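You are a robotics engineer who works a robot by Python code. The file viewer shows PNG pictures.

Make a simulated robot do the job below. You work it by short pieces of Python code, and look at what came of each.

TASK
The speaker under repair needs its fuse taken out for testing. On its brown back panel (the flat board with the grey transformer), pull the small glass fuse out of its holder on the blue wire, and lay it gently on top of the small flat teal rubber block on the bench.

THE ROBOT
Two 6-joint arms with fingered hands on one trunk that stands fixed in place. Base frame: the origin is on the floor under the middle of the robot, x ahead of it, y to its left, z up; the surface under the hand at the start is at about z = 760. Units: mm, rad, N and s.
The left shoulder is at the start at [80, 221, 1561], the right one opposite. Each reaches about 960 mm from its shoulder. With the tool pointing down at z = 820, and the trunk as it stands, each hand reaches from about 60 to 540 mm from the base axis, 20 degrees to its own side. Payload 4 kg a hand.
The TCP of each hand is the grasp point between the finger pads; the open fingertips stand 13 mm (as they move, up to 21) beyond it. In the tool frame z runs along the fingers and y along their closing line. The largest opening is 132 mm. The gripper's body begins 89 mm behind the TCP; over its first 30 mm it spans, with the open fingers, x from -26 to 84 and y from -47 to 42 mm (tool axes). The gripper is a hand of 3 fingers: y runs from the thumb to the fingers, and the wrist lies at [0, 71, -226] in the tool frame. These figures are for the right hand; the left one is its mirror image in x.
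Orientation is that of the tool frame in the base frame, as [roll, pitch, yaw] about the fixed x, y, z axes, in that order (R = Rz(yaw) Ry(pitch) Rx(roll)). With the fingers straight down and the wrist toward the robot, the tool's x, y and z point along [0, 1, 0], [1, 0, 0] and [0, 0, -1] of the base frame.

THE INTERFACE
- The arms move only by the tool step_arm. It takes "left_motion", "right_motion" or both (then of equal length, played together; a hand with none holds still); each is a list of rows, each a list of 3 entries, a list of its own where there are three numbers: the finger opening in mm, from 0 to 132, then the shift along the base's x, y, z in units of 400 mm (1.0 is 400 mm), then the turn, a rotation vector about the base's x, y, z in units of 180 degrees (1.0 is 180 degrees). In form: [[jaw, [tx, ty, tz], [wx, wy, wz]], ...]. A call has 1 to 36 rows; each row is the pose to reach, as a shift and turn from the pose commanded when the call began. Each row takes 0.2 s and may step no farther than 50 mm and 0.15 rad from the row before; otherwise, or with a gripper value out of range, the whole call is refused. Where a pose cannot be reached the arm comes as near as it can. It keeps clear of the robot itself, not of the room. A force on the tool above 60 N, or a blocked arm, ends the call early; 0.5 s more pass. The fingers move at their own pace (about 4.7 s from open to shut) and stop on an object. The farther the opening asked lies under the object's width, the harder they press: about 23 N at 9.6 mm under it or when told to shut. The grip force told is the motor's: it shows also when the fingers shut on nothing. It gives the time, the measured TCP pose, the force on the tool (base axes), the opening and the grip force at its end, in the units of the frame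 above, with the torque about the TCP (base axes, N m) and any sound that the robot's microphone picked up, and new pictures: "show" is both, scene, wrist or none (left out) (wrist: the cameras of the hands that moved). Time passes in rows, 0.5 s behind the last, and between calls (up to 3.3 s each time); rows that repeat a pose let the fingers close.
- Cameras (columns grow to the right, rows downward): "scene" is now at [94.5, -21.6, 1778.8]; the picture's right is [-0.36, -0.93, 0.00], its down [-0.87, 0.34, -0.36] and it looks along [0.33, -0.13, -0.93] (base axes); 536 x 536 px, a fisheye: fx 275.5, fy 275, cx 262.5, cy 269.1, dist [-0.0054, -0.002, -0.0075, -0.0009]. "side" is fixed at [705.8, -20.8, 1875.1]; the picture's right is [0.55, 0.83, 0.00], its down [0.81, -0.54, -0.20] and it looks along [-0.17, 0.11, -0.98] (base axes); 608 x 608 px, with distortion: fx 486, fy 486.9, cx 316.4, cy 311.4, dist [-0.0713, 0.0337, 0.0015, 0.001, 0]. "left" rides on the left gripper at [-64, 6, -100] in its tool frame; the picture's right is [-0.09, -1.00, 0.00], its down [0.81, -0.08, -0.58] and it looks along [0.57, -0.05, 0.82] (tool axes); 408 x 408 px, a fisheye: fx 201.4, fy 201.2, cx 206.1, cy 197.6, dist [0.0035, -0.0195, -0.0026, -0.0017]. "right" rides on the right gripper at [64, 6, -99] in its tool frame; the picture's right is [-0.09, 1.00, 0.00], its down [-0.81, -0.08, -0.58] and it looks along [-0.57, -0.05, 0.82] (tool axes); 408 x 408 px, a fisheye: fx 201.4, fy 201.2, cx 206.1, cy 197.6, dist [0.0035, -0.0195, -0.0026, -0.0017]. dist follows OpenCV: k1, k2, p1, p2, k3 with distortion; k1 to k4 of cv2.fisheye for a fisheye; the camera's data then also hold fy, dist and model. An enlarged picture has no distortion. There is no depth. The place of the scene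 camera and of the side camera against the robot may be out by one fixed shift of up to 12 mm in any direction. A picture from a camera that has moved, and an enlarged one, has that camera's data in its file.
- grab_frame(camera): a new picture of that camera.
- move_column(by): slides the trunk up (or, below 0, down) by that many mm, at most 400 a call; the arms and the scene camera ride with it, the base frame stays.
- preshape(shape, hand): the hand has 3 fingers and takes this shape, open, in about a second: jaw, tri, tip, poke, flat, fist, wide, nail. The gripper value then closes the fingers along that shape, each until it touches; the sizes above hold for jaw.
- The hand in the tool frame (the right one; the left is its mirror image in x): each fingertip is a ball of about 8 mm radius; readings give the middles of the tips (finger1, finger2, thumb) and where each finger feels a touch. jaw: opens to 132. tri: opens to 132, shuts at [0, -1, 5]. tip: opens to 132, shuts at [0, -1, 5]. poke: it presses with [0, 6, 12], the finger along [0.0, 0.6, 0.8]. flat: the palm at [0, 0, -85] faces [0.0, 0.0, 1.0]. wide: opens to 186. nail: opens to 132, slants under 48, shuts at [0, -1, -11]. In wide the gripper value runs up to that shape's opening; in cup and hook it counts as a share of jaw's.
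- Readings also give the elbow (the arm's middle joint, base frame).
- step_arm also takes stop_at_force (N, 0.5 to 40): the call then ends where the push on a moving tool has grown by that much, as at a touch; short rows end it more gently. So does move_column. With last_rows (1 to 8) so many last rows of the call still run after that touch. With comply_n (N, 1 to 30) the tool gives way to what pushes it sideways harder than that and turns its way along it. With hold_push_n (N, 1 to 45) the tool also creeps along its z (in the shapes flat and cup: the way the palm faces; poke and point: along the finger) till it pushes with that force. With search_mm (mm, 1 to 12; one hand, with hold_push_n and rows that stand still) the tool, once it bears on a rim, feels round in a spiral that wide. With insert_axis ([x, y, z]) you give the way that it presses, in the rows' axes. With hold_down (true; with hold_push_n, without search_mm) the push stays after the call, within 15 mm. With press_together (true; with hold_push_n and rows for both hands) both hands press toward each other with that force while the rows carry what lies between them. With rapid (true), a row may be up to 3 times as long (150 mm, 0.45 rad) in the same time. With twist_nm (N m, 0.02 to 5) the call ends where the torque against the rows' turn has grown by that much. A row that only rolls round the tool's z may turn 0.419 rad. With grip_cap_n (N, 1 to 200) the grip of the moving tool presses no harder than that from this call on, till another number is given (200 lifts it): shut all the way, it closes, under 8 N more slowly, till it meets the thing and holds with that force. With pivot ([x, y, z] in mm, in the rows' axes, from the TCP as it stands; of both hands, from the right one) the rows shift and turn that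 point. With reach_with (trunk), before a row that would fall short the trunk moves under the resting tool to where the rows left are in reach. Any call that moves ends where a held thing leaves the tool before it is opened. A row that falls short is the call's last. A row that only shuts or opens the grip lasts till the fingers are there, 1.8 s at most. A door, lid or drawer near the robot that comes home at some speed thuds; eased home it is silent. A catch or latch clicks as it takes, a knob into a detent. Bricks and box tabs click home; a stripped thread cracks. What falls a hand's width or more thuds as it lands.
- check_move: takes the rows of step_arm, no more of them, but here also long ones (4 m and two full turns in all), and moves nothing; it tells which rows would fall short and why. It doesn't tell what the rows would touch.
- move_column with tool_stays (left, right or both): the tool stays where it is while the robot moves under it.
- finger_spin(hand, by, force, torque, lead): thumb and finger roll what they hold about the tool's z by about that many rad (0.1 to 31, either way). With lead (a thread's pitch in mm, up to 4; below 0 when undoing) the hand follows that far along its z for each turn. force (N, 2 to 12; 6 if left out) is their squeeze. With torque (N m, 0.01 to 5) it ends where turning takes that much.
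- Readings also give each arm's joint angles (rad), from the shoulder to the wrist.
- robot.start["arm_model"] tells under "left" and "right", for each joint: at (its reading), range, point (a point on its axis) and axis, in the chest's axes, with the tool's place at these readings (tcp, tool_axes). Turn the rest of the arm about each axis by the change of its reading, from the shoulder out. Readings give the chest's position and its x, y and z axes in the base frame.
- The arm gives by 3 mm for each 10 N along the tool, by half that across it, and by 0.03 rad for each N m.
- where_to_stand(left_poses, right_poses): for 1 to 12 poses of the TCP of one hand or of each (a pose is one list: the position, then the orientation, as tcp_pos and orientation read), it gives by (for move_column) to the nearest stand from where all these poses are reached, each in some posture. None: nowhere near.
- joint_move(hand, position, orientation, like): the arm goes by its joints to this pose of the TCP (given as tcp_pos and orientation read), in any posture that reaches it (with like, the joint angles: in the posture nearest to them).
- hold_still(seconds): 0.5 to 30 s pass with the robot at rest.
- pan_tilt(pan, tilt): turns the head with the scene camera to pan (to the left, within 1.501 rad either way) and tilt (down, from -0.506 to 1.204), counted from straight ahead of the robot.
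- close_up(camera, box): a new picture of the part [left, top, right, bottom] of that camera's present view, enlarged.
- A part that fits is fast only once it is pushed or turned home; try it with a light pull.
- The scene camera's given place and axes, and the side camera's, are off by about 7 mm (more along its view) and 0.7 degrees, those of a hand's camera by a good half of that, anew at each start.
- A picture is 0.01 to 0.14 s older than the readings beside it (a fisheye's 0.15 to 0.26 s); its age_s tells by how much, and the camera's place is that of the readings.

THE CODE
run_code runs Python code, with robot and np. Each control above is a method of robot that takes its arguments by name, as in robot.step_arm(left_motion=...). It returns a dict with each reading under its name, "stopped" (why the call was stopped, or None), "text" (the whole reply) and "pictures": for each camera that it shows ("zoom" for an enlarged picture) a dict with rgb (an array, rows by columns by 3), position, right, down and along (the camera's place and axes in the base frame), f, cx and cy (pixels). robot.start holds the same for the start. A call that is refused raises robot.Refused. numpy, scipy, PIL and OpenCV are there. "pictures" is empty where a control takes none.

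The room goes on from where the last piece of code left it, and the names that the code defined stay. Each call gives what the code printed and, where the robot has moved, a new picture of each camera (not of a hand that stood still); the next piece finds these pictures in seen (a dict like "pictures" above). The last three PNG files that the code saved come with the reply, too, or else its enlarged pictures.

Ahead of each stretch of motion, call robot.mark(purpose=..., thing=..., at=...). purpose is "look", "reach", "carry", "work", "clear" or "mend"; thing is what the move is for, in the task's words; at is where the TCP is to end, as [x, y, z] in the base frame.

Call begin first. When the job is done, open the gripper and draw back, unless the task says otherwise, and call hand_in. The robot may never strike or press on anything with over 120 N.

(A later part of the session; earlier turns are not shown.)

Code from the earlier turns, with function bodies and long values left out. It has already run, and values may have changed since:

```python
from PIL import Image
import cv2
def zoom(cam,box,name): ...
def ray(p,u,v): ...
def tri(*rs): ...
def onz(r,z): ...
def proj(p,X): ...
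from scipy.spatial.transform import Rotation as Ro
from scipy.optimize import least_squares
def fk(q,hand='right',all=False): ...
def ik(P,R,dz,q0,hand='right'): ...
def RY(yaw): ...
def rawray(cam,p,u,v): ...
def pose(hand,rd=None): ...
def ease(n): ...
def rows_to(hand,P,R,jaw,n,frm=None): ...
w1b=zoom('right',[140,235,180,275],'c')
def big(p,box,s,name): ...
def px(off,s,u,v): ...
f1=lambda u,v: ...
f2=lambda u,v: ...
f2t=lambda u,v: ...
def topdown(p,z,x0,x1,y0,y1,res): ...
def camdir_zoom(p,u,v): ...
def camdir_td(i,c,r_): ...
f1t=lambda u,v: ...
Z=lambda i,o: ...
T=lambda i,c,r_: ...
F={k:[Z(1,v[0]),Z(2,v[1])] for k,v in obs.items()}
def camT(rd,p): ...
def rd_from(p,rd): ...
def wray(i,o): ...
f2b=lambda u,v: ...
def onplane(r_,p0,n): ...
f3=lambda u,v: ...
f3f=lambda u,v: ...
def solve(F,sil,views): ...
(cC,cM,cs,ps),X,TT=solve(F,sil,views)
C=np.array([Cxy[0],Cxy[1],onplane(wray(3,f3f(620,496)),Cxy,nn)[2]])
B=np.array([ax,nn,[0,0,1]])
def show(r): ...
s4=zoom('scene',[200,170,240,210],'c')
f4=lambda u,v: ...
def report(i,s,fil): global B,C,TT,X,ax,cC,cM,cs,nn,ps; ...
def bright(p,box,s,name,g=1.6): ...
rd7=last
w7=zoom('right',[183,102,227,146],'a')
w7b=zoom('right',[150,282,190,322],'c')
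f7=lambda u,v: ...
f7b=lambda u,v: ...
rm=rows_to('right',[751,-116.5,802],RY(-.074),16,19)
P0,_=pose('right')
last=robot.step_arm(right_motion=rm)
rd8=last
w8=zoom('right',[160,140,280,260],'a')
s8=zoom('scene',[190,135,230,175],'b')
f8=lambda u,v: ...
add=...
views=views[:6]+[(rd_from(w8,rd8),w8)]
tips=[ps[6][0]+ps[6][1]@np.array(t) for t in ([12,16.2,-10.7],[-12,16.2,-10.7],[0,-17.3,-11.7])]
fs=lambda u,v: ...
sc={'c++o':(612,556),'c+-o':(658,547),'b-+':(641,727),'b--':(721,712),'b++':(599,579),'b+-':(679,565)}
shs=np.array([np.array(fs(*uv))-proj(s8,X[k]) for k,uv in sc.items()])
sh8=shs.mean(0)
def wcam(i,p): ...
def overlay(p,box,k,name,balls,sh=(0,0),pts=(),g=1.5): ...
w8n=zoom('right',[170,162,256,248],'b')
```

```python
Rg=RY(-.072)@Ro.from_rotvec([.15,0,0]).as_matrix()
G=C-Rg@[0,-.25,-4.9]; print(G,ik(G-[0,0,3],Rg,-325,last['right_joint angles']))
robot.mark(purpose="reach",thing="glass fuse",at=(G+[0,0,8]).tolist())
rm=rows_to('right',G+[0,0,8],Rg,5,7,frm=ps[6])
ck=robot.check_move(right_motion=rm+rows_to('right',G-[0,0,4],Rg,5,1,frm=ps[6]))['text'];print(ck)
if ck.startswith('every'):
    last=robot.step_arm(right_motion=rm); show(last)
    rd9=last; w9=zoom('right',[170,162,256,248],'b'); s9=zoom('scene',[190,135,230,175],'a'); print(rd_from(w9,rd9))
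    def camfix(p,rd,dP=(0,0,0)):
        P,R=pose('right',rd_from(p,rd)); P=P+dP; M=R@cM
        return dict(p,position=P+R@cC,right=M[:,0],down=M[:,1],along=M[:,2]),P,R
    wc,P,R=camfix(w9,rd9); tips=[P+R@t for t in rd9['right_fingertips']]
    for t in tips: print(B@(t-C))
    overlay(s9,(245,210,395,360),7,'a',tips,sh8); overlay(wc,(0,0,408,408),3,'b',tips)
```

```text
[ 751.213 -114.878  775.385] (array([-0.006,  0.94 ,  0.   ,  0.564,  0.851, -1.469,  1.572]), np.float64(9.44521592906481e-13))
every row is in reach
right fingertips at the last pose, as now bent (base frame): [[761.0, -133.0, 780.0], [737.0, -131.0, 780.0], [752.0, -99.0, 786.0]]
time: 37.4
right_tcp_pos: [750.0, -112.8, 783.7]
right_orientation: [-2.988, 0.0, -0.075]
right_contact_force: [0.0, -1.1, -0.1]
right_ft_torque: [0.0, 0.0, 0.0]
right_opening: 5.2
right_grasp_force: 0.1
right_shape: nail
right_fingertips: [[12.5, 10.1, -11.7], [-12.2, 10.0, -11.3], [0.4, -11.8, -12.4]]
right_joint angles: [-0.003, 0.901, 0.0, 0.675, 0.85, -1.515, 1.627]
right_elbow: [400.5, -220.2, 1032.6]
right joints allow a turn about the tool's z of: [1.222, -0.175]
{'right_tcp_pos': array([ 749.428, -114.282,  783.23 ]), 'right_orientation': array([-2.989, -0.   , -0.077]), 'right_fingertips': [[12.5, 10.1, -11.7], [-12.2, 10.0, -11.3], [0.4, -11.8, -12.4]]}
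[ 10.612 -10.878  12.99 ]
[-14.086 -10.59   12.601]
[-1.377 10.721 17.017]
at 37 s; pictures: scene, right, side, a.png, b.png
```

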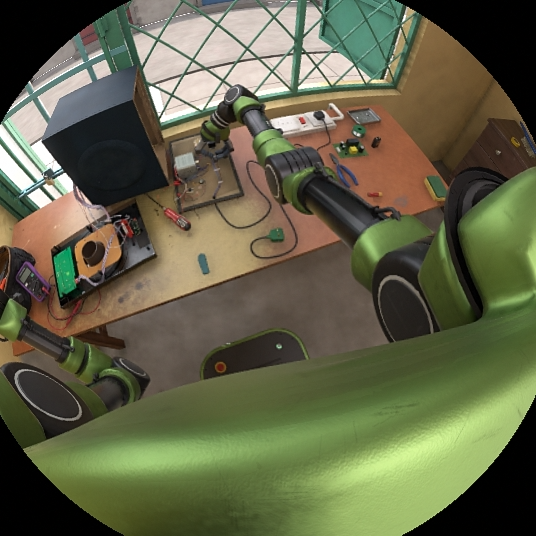

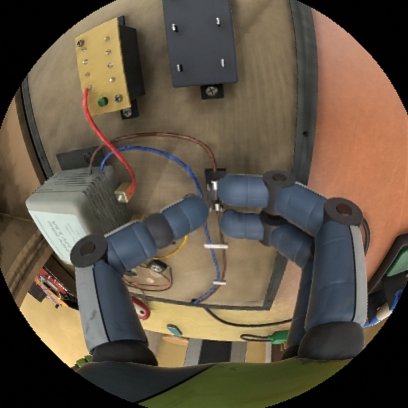

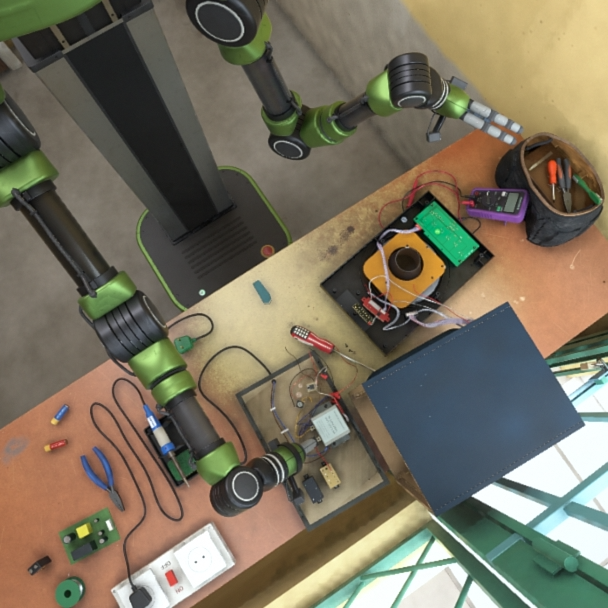

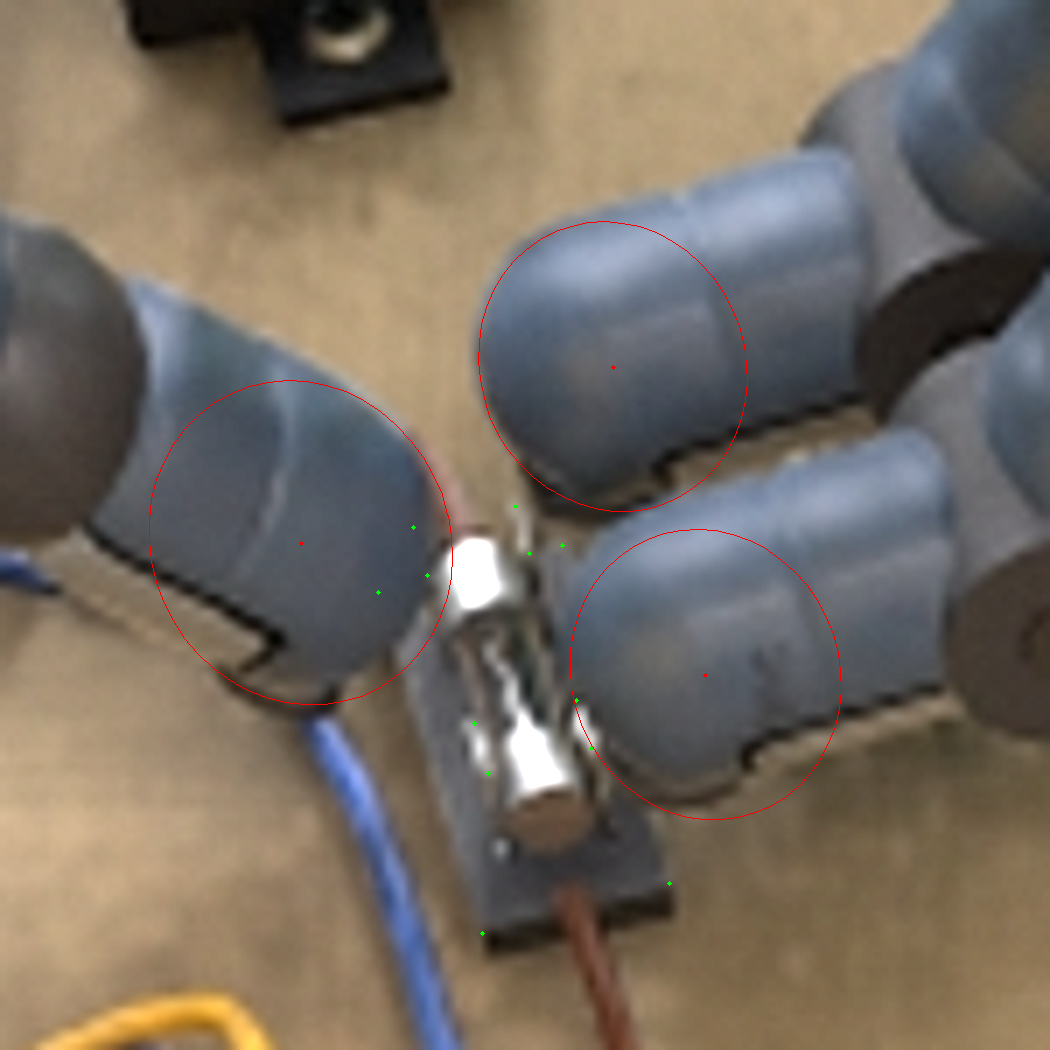

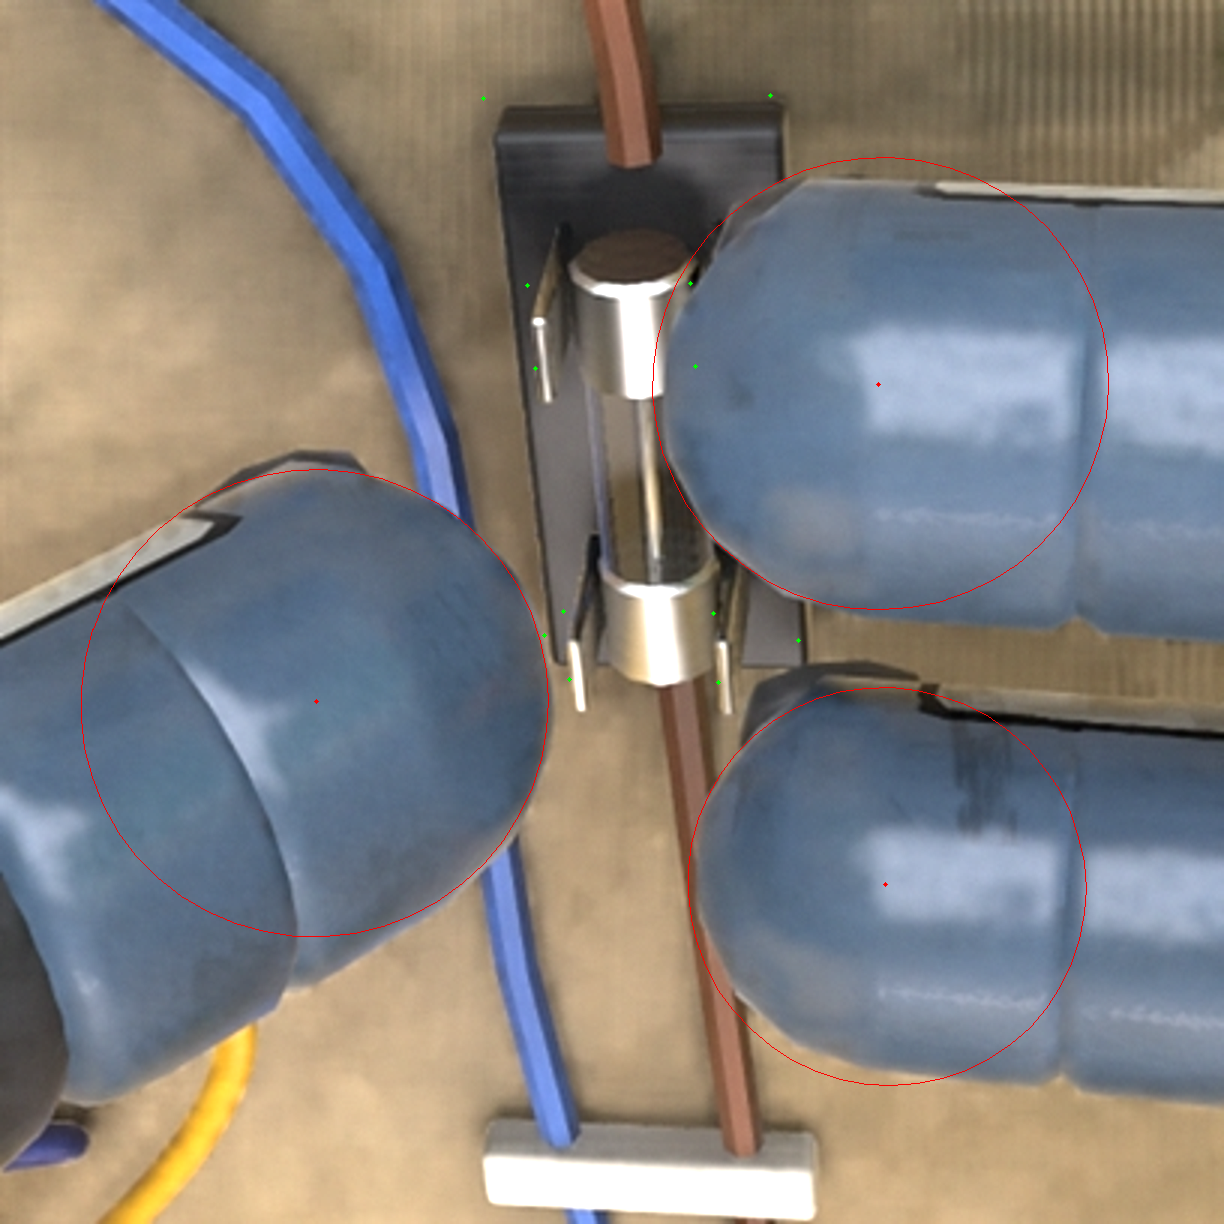

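```python
def fitdP(p,rd,pts,s=3,off=(0,0)):
    def f(d):
        wc,_,_=camfix(p,rd,d); return np.r_[np.concatenate([proj(wc,X[k])-px(off,s,*uv) for k,uv in pts.items()])/1.5,d/[1,1,.4]]
    o=least_squares(f,np.zeros(3)); print('dP',o.x,np.abs(o.fun).max()); return o.x
dP=fitdP(w9,rd9,{'b++':(496,140),'b+-':(782,134),'c++o':(538,321),'c++i':(547,399),'c-+i':(574,644),'c-+o':(581,708),'c--i':(723,645),'c--o':(728,710)})
wc,P,R=camfix(w9,rd9,dP)
tp=[B@(P+R@np.array(t)-C) for t in ([12,10.4,-11.2],[-12,10.3,-11.2],[0,-11.7,-12.1])]
print(tp)
dx=-tp[2][0]; dy=-0.2-((tp[0][1]+tp[1][1])/2+tp[2][1])/2
sh=B.T@[dx,dy,0]; print(sh)
robot.mark(purpose="reach",thing="glass fuse",at=G.tolist())
zs=[1.5,3.3,5,6]+list(np.arange(6.7,10.3,.7))
rm=[[5.,[sh[0]*min(1,(i+1)/2)/400,sh[1]*min(1,(i+1)/2)/400,-z/400],[0,0,0]] for i,z in enumerate(zs)]
last=robot.step_arm(right_motion=rm,stop_at_force=3.5); show(last)
rd10=last; w10=zoom('right',[170,162,256,248],'b'); s10=zoom('scene',[190,135,230,175],'a'); print(rd_from(w10,rd10))
wc,P,R=camfix(w10,rd10); tips=[P+R@t for t in rd10['right_fingertips']]
for t in tips: print(B@(t-C))
overlay(s10,(245,210,395,360),7,'a',tips,sh8); overlay(wc,(0,0,408,408),3,'b',tips)
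```

```text
dP [1.716 0.226 0.018] 1.71572155396585
[array([ 11.806, -10.748,  12.468]), array([-12.193, -10.524,  12.475]), array([-0.082, 11.018, 16.724])]
[ 0.054 -0.396  0.   ]
time: 40.3
right_tcp_pos: [752.2, -115.4, 775.3]
right_orientation: [-2.988, 0.001, -0.075]
right_contact_force: [1.4, 0.5, 1.4]
right_ft_torque: [-0.01, -0.01, 0.02]
right_opening: 5.2
right_grasp_force: 0.0
right_shape: nail
right_fingertips: [[12.5, 10.1, -11.7], [-12.2, 10.0, -11.3], [0.4, -11.8, -12.4]]
right_touch: [[10.5, 5.9, -3.6], [-6.6, 5.5, -4.4], -]
right_joint angles: [-0.002, 0.92, 0.0, 0.616, 0.852, -1.489, 1.593]
right_elbow: [401.8, -221.1, 1043.3]
right joints allow a turn about the tool's z of: [1.222, -0.175]
stopped in row 10 (right hand): the force on the tool changed by as much as was asked; the commanded pose now lies on the row's line, as far along as the tool got
{'right_tcp_pos': array([ 752.184, -114.548,  775.711]), 'right_orientation': array([-2.989, -0.002, -0.077]), 'right_fingertips': [[12.5, 10.1, -11.7], [-12.2, 10.0, -11.3], [0.4, -11.8, -12.4]]}
[ 13.366 -10.94    5.498]
[-11.333 -10.657   5.067]
[ 1.365 10.659  9.495]
at 40 s; pictures: scene, right, side, a.png, b.png
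```

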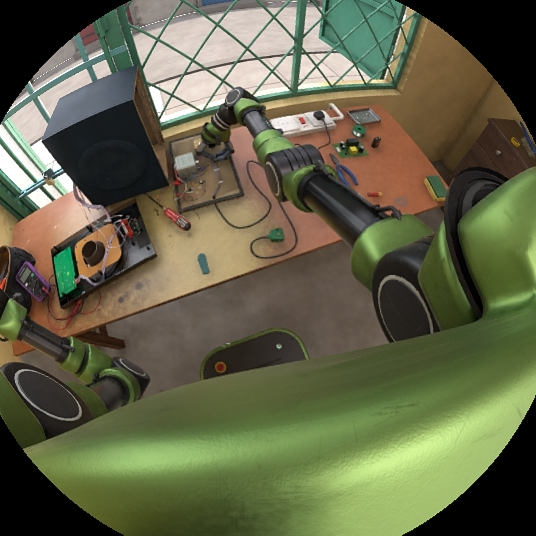

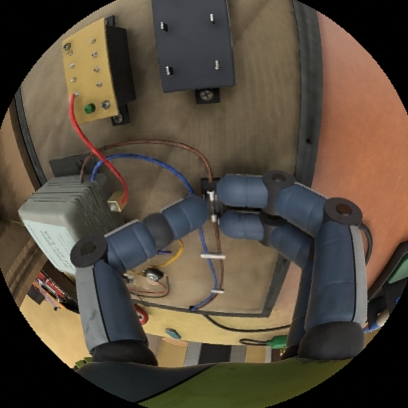

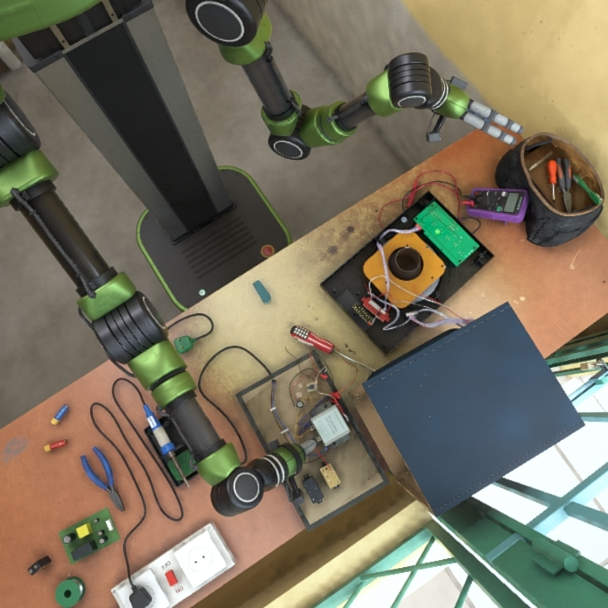

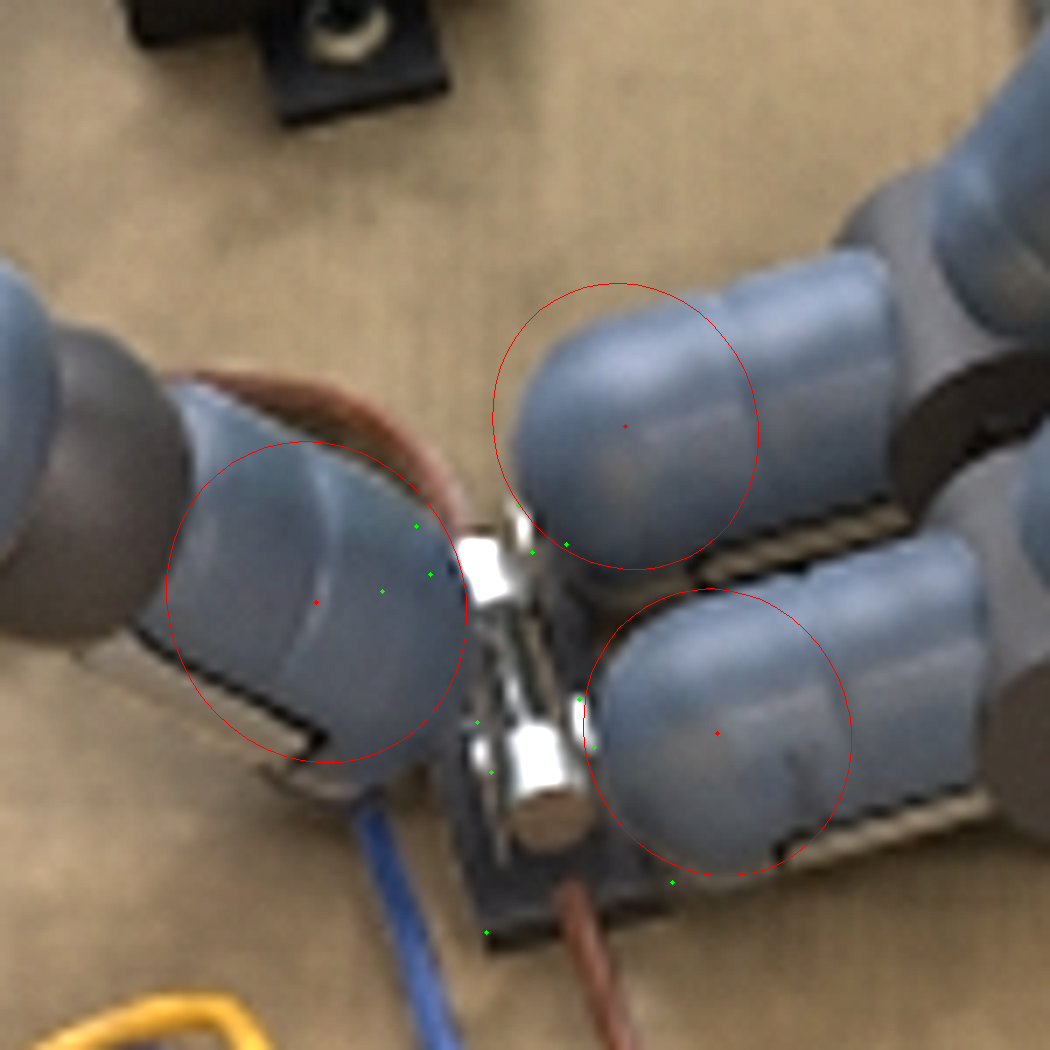

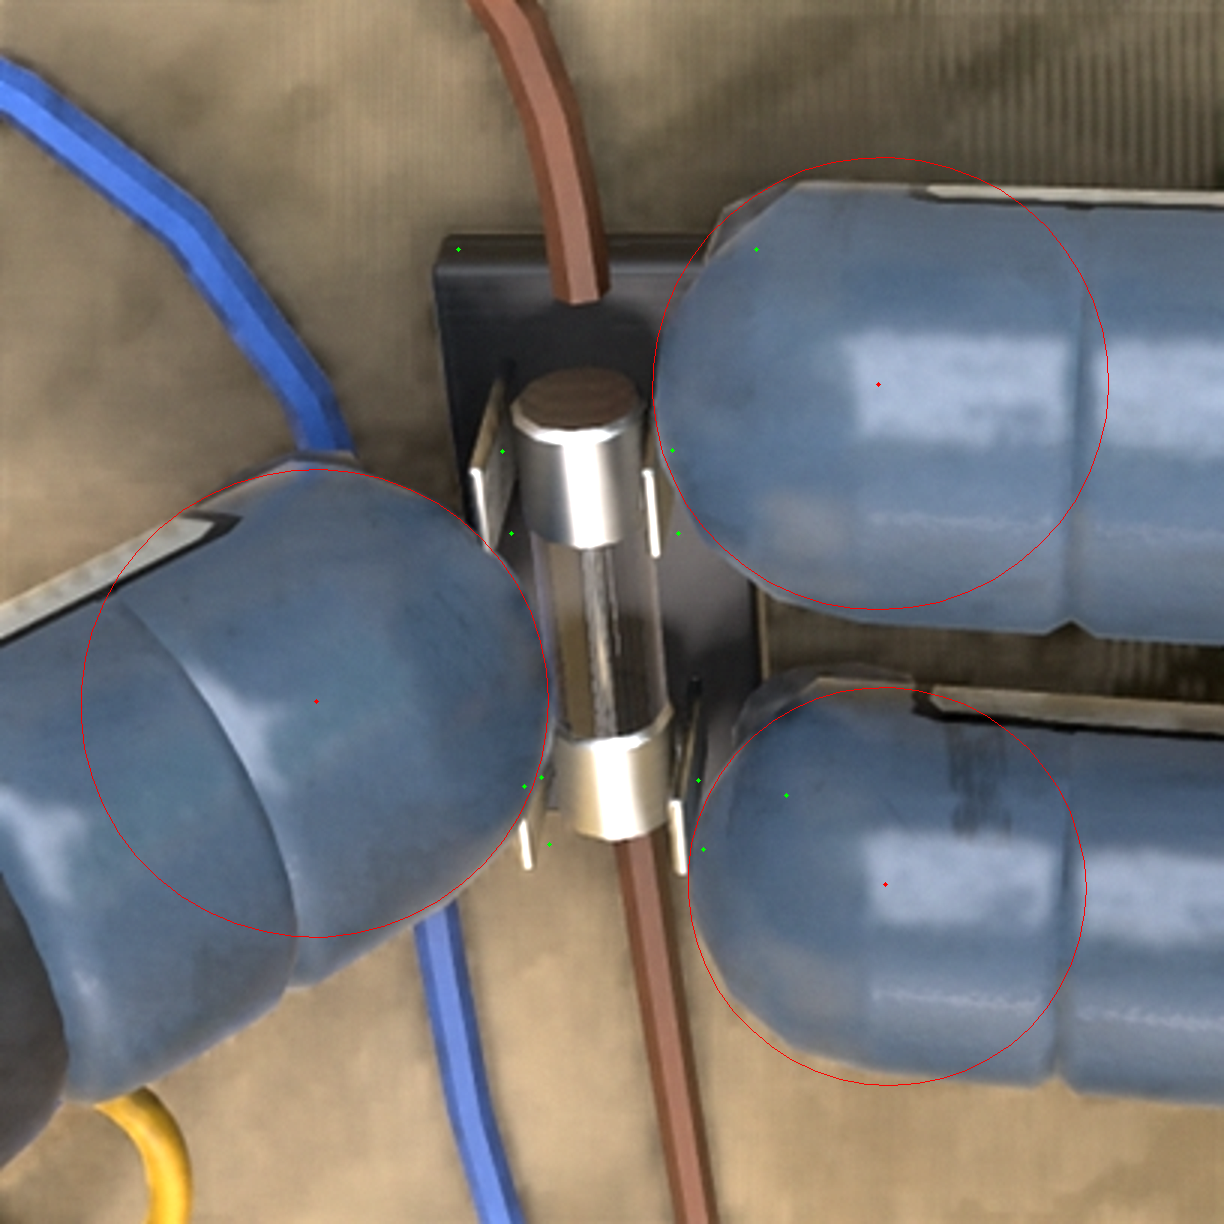

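```python
robot.mark(purpose="reach",thing="glass fuse",at=[752,-115,775])
rm=[[0.,[0,0.3/400,0],[0,0,0]] for i in range(5)]
last=robot.step_arm(right_motion=rm,hold_push_n=4,grip_cap_n=8); show(last)
rd11=last; w11=zoom('right',[170,162,256,248],'b'); s11=zoom('scene',[190,135,230,175],'a'); print(rd_from(w11,rd11))
wc,P,R=camfix(w11,rd11); tips=[P+R@t for t in rd11['right_fingertips']]
for t in tips: print(B@(t-C))
overlay(s11,(245,210,395,360),7,'a',[],sh8); overlay(wc,(0,0,408,408),3,'b',[])
```

```text
time: 41.7
right_tcp_pos: [752.0, -115.1, 774.9]
right_orientation: [-2.988, 0.0, -0.075]
right_contact_force: [0.7, -0.4, 3.5]
right_mean force: [0.04, -0.7, 3.4]
right_ft_torque: [-0.01, 0.01, -0.05]
right_opening: 0.5
right_grasp_force: 5.3
right_shape: nail
right_fingertips: [[12.4, 7.4, -12.2], [-12.6, 8.3, -11.7], [-0.9, -7.7, -12.5]]
right_touch: [[10.1, 3.5, -4.7], [-11.3, 3.6, -6.0], [-0.1, -3.0, -8.0]]
right_joint angles: [-0.002, 0.918, 0.0, 0.618, 0.852, -1.487, 1.593]
right_elbow: [401.2, -219.6, 1038.9]
right joints allow a turn about the tool's z of: [1.222, -0.175]
{'right_tcp_pos': array([ 752.044, -114.336,  775.411]), 'right_orientation': array([-2.989, -0.004, -0.077]), 'right_fingertips': [[12.4, 7.4, -12.2], [-12.6, 8.3, -11.7], [-0.9, -7.7, -12.5]]}
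[13.102 -8.15   6.121]
[-11.899  -8.83    5.4  ]
[-0.128  6.799  8.666]
at 42 s; pictures: scene, right, side, a.png, b.png
```

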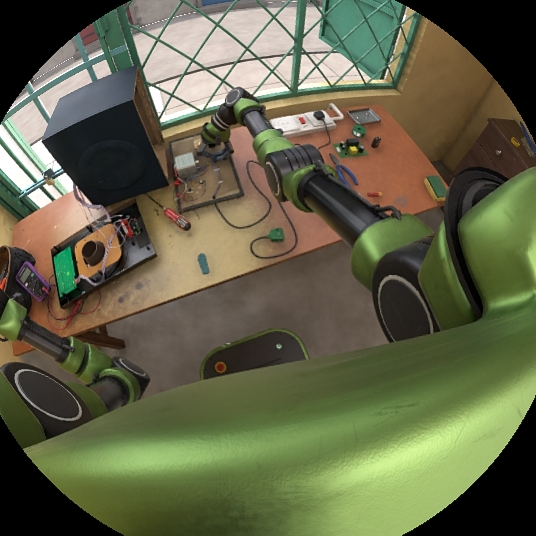

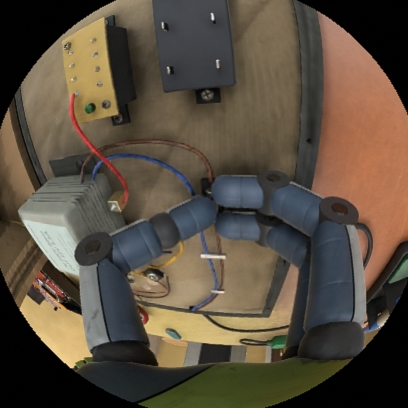

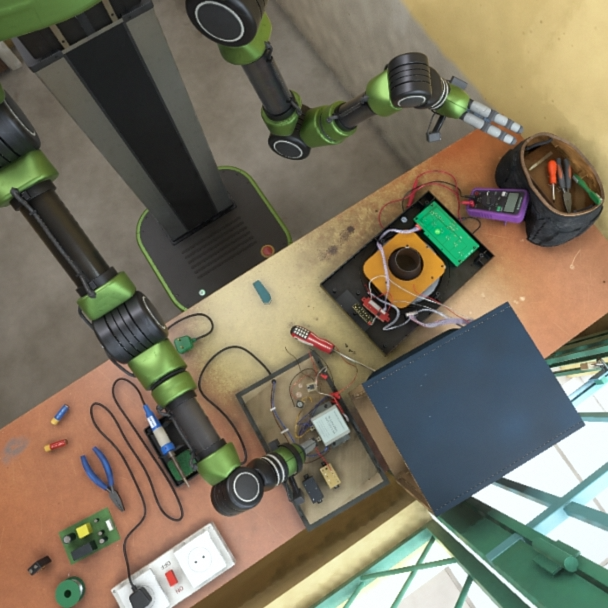

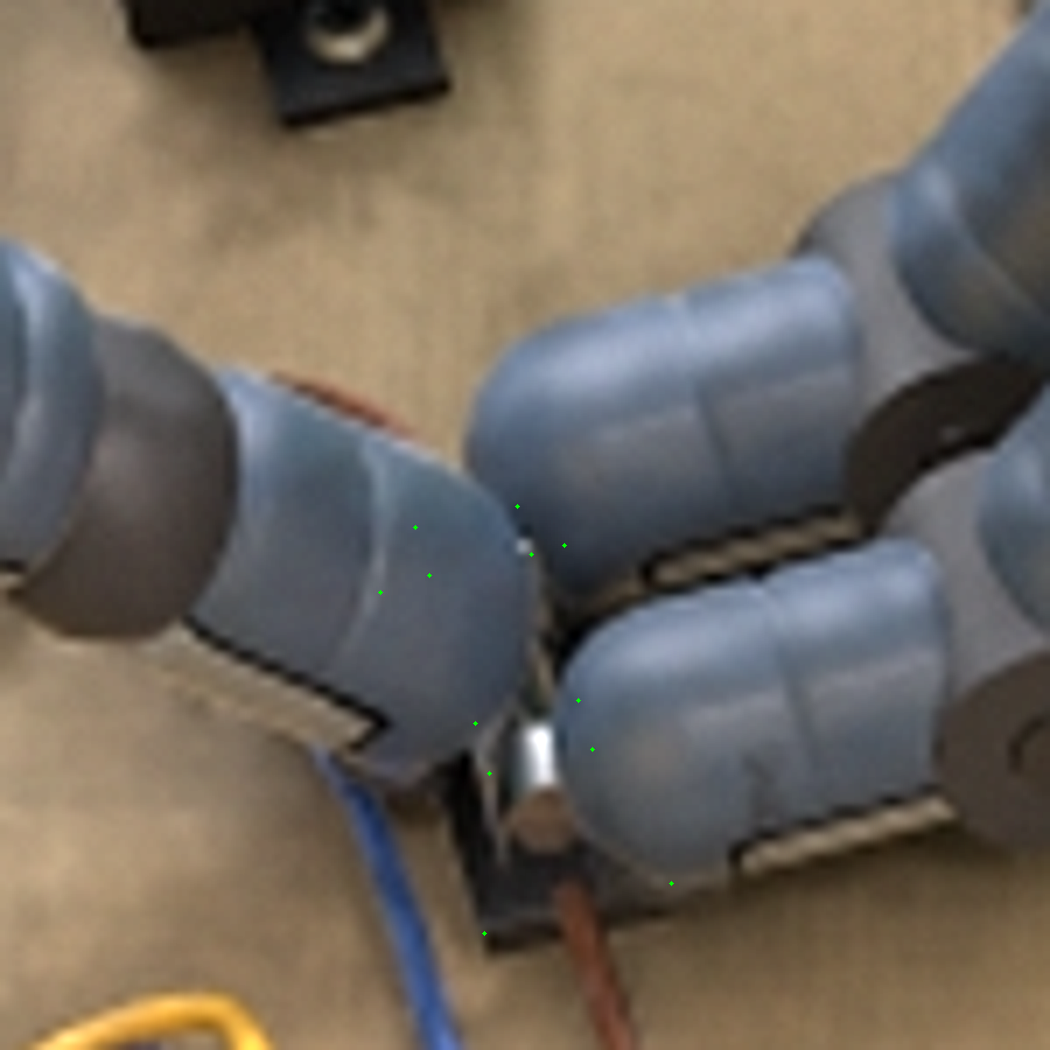

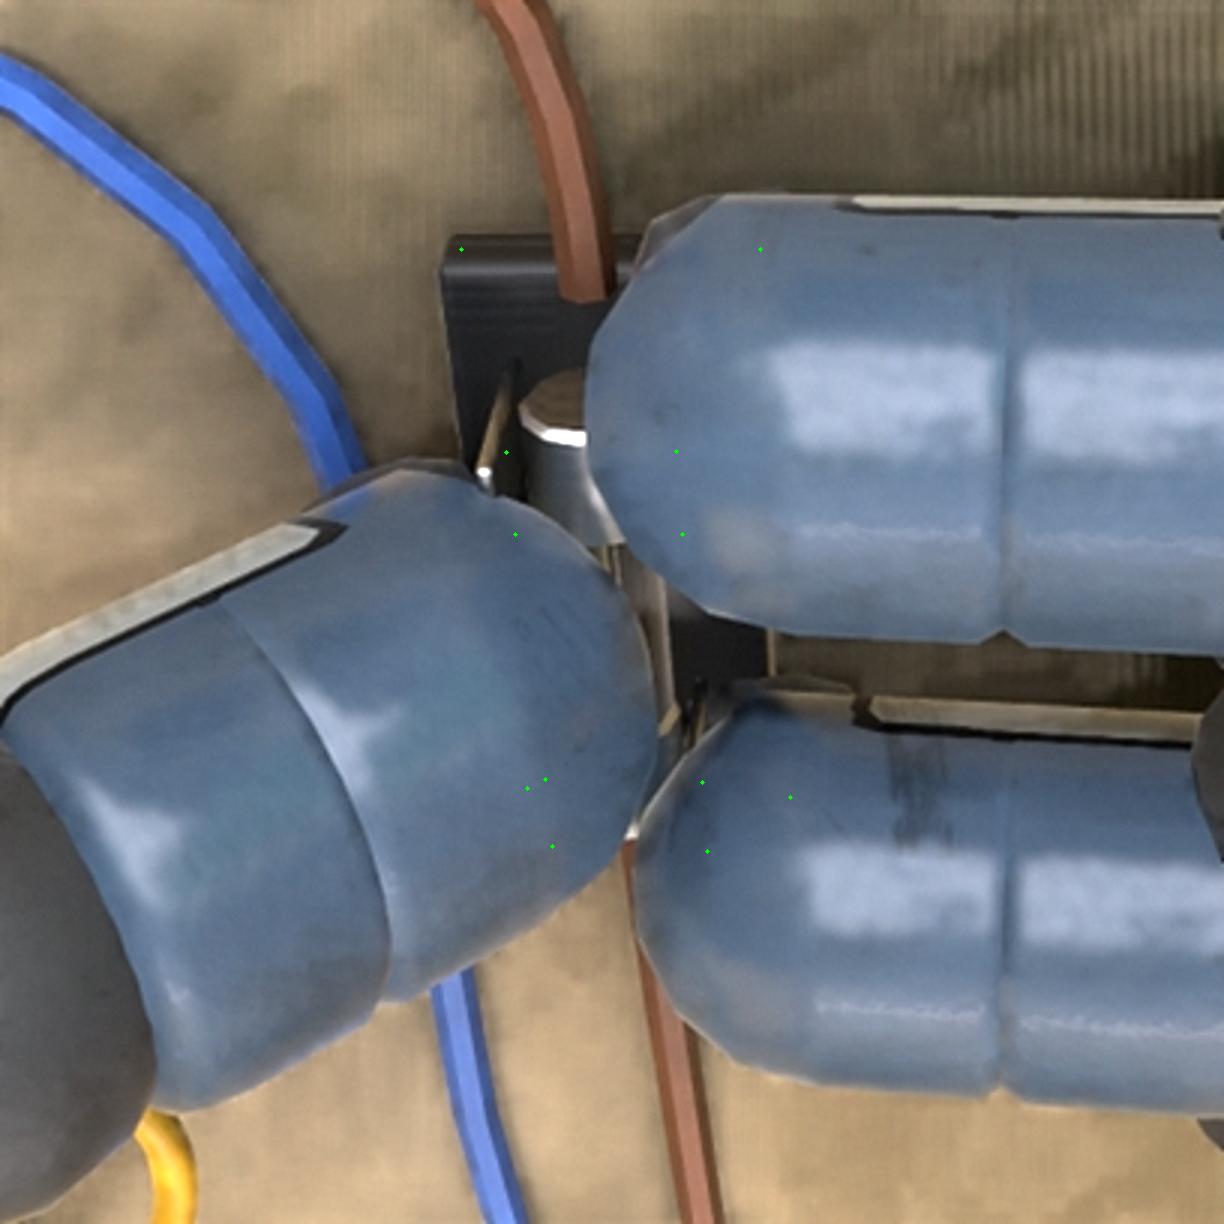

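```python
robot.mark(purpose="work",thing="glass fuse",at=[752,-115,793])
rm=[[0.,[0,0,z/400],[0,0,0]] for z in (0.5,2.5,6,11,15.5,18)]
last=robot.step_arm(right_motion=rm,grip_cap_n=10); show(last)
rd12=last; w12=zoom('right',[170,162,256,248],'b'); s12=zoom('scene',[190,135,230,175],'a'); print(rd_from(w12,rd12))
bright(s12,(245,200,395,360),7,'a',1.5); bright(w12,(0,0,408,408),3,'b',1.5)
```

```text
time: 43.5
right_tcp_pos: [752.4, -114.9, 791.3]
right_orientation: [-2.988, 0.001, -0.075]
right_contact_force: [-0.1, -0.6, -0.3]
right_ft_torque: [-0.02, 0.0, -0.01]
right_opening: 0.0
right_grasp_force: 3.0
right_shape: nail
right_fingertips: [[12.5, 4.2, -11.0], [-12.0, 4.7, -12.5], [0.0, -4.0, -13.0]]
right_joint angles: [-0.002, 0.902, 0.0, 0.695, 0.848, -1.529, 1.641]
right_elbow: [395.4, -221.3, 1034.3]
right joints allow a turn about the tool's z of: [1.222, -0.175]
heard: pop
{'right_tcp_pos': array([ 750.818, -114.675,  790.109]), 'right_orientation': array([-2.989, -0.002, -0.078]), 'right_fingertips': [[12.5, 4.2, -11.0], [-12.0, 4.7, -12.5], [0.0, -4.0, -13.0]]}
at 44 s; pictures: scene, right, side, a.png, b.png
```

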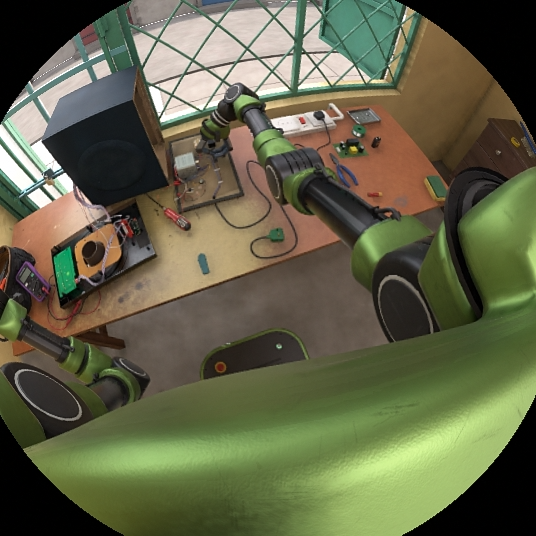

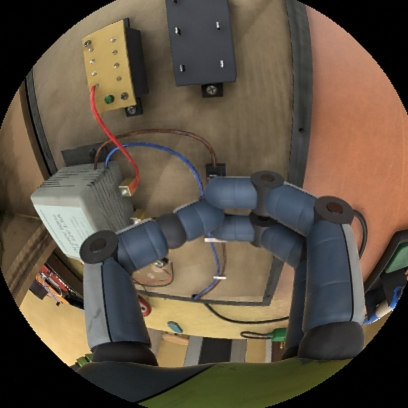

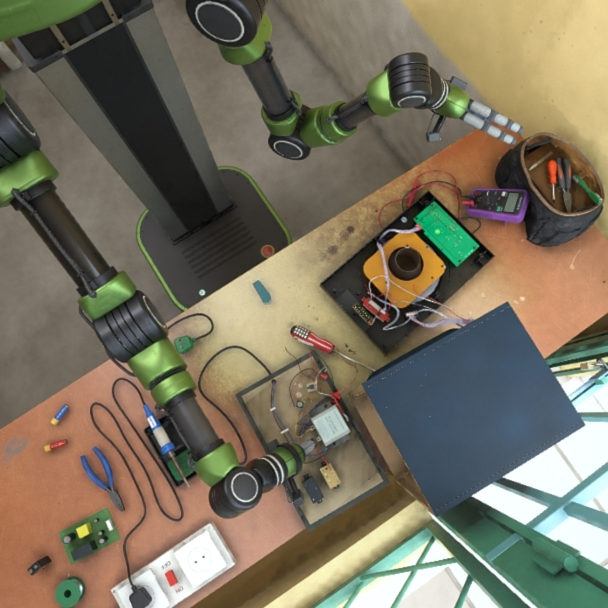

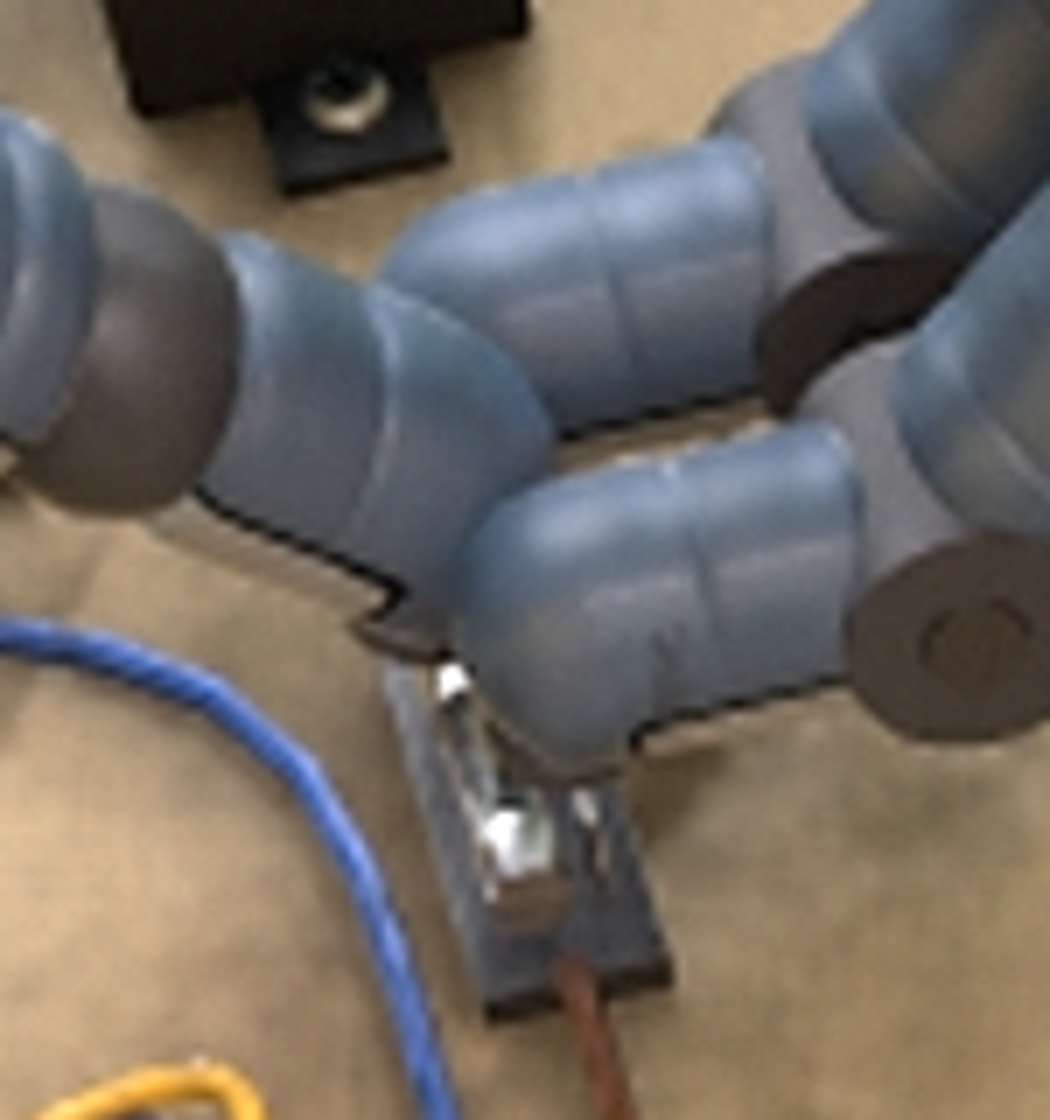

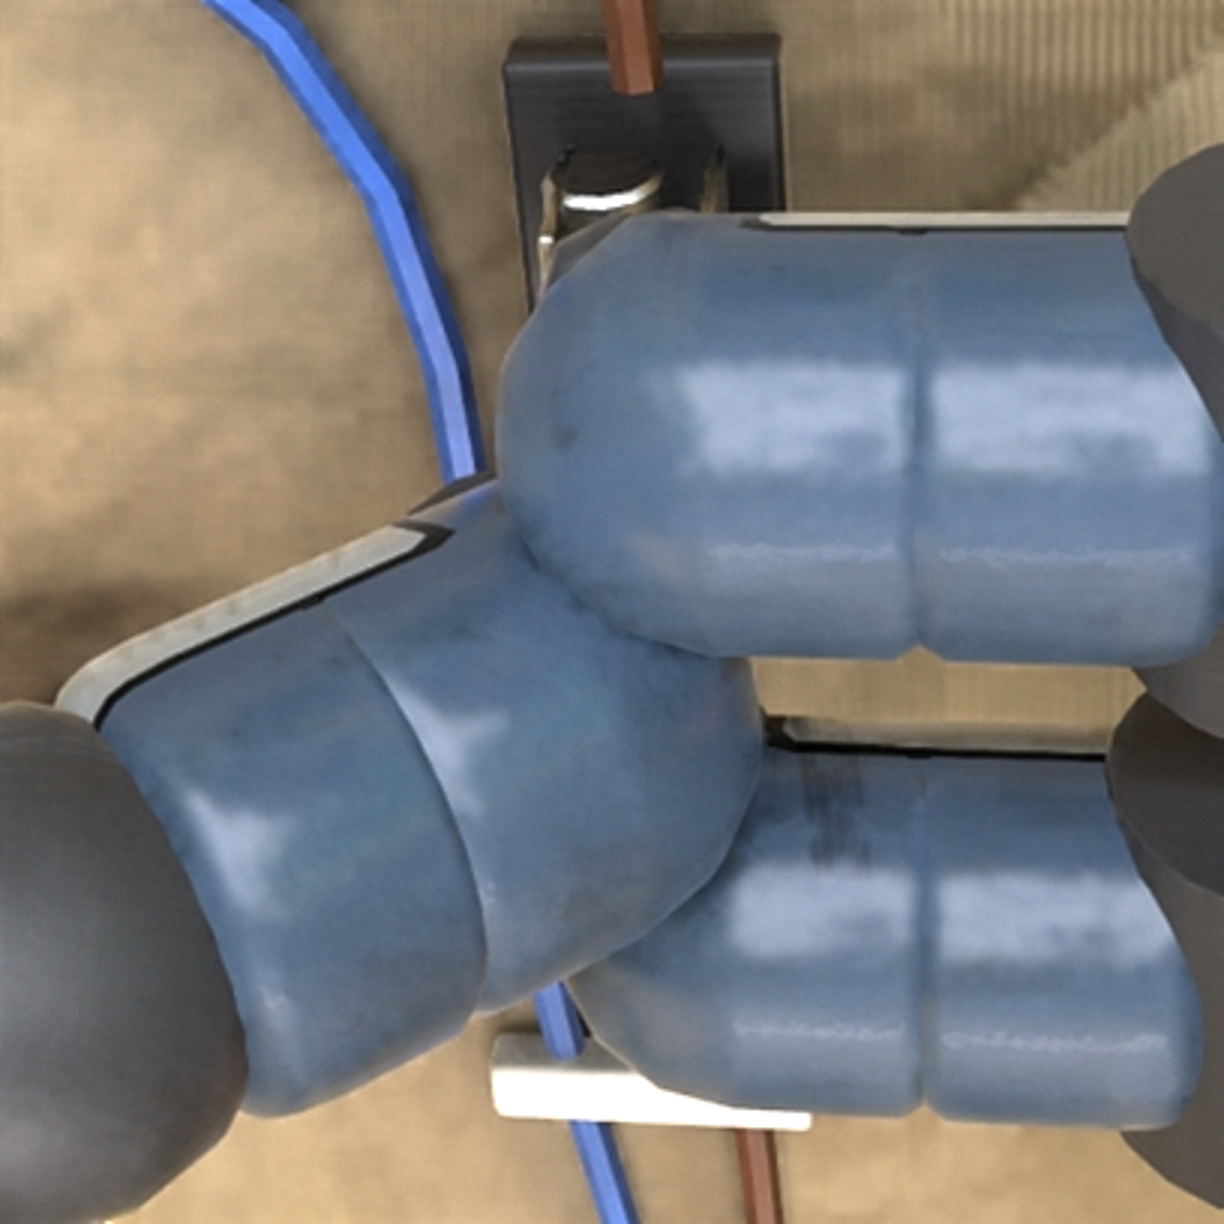

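```python
robot.mark(purpose="mend",thing="glass fuse",at=[751.5,-113.5,783])
P0,R0=pose('right',rd_from(w12,rd12))
Rg=RY(-.074)@Ro.from_rotvec([.12,0,0]).as_matrix()
rm=rows_to('right',P0+[0,1.5,-7],Rg,7,5,frm=(P0,R0))
last=robot.step_arm(right_motion=rm); show(last)
rd13=last; w13=zoom('right',[170,162,256,248],'b'); s13=zoom('scene',[190,135,230,175],'a'); print(rd_from(w13,rd13))
wc,P,R=camfix(w13,rd13); tips=[P+R@t for t in rd13['right_fingertips']]
for t in tips: print(B@(t-C))
overlay(s13,(245,210,395,360),7,'a',tips,sh8); overlay(wc,(0,0,408,408),3,'b',tips)
```

```text
time: 44.8
right_tcp_pos: [751.4, -113.5, 784.2]
right_orientation: [-3.023, 0.005, -0.077]
right_contact_force: [-0.4, -0.2, -0.7]
right_ft_torque: [0.01, 0.01, 0.0]
right_opening: 6.6
right_grasp_force: 0.1
right_shape: nail
right_fingertips: [[12.3, 11.0, -10.5], [-12.0, 10.6, -10.8], [-0.7, -12.5, -12.2]]
right_joint angles: [-0.016, 0.915, 0.0, 0.661, 0.815, -1.51, 1.639]
right_elbow: [399.3, -215.0, 1037.0]
right joints allow a turn about the tool's z of: [1.222, -0.175]
{'right_tcp_pos': array([ 750.582, -113.213,  783.933]), 'right_orientation': array([-3.023,  0.002, -0.076]), 'right_fingertips': [[12.3, 11.0, -10.5], [-12.0, 10.6, -10.8], [-0.7, -12.5, -12.2]]}
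[ 11.523 -10.111  12.767]
[-12.774  -9.65   13.168]
[-1.372 13.077 17.257]
at 45 s; pictures: scene, right, side, a.png, b.png
```

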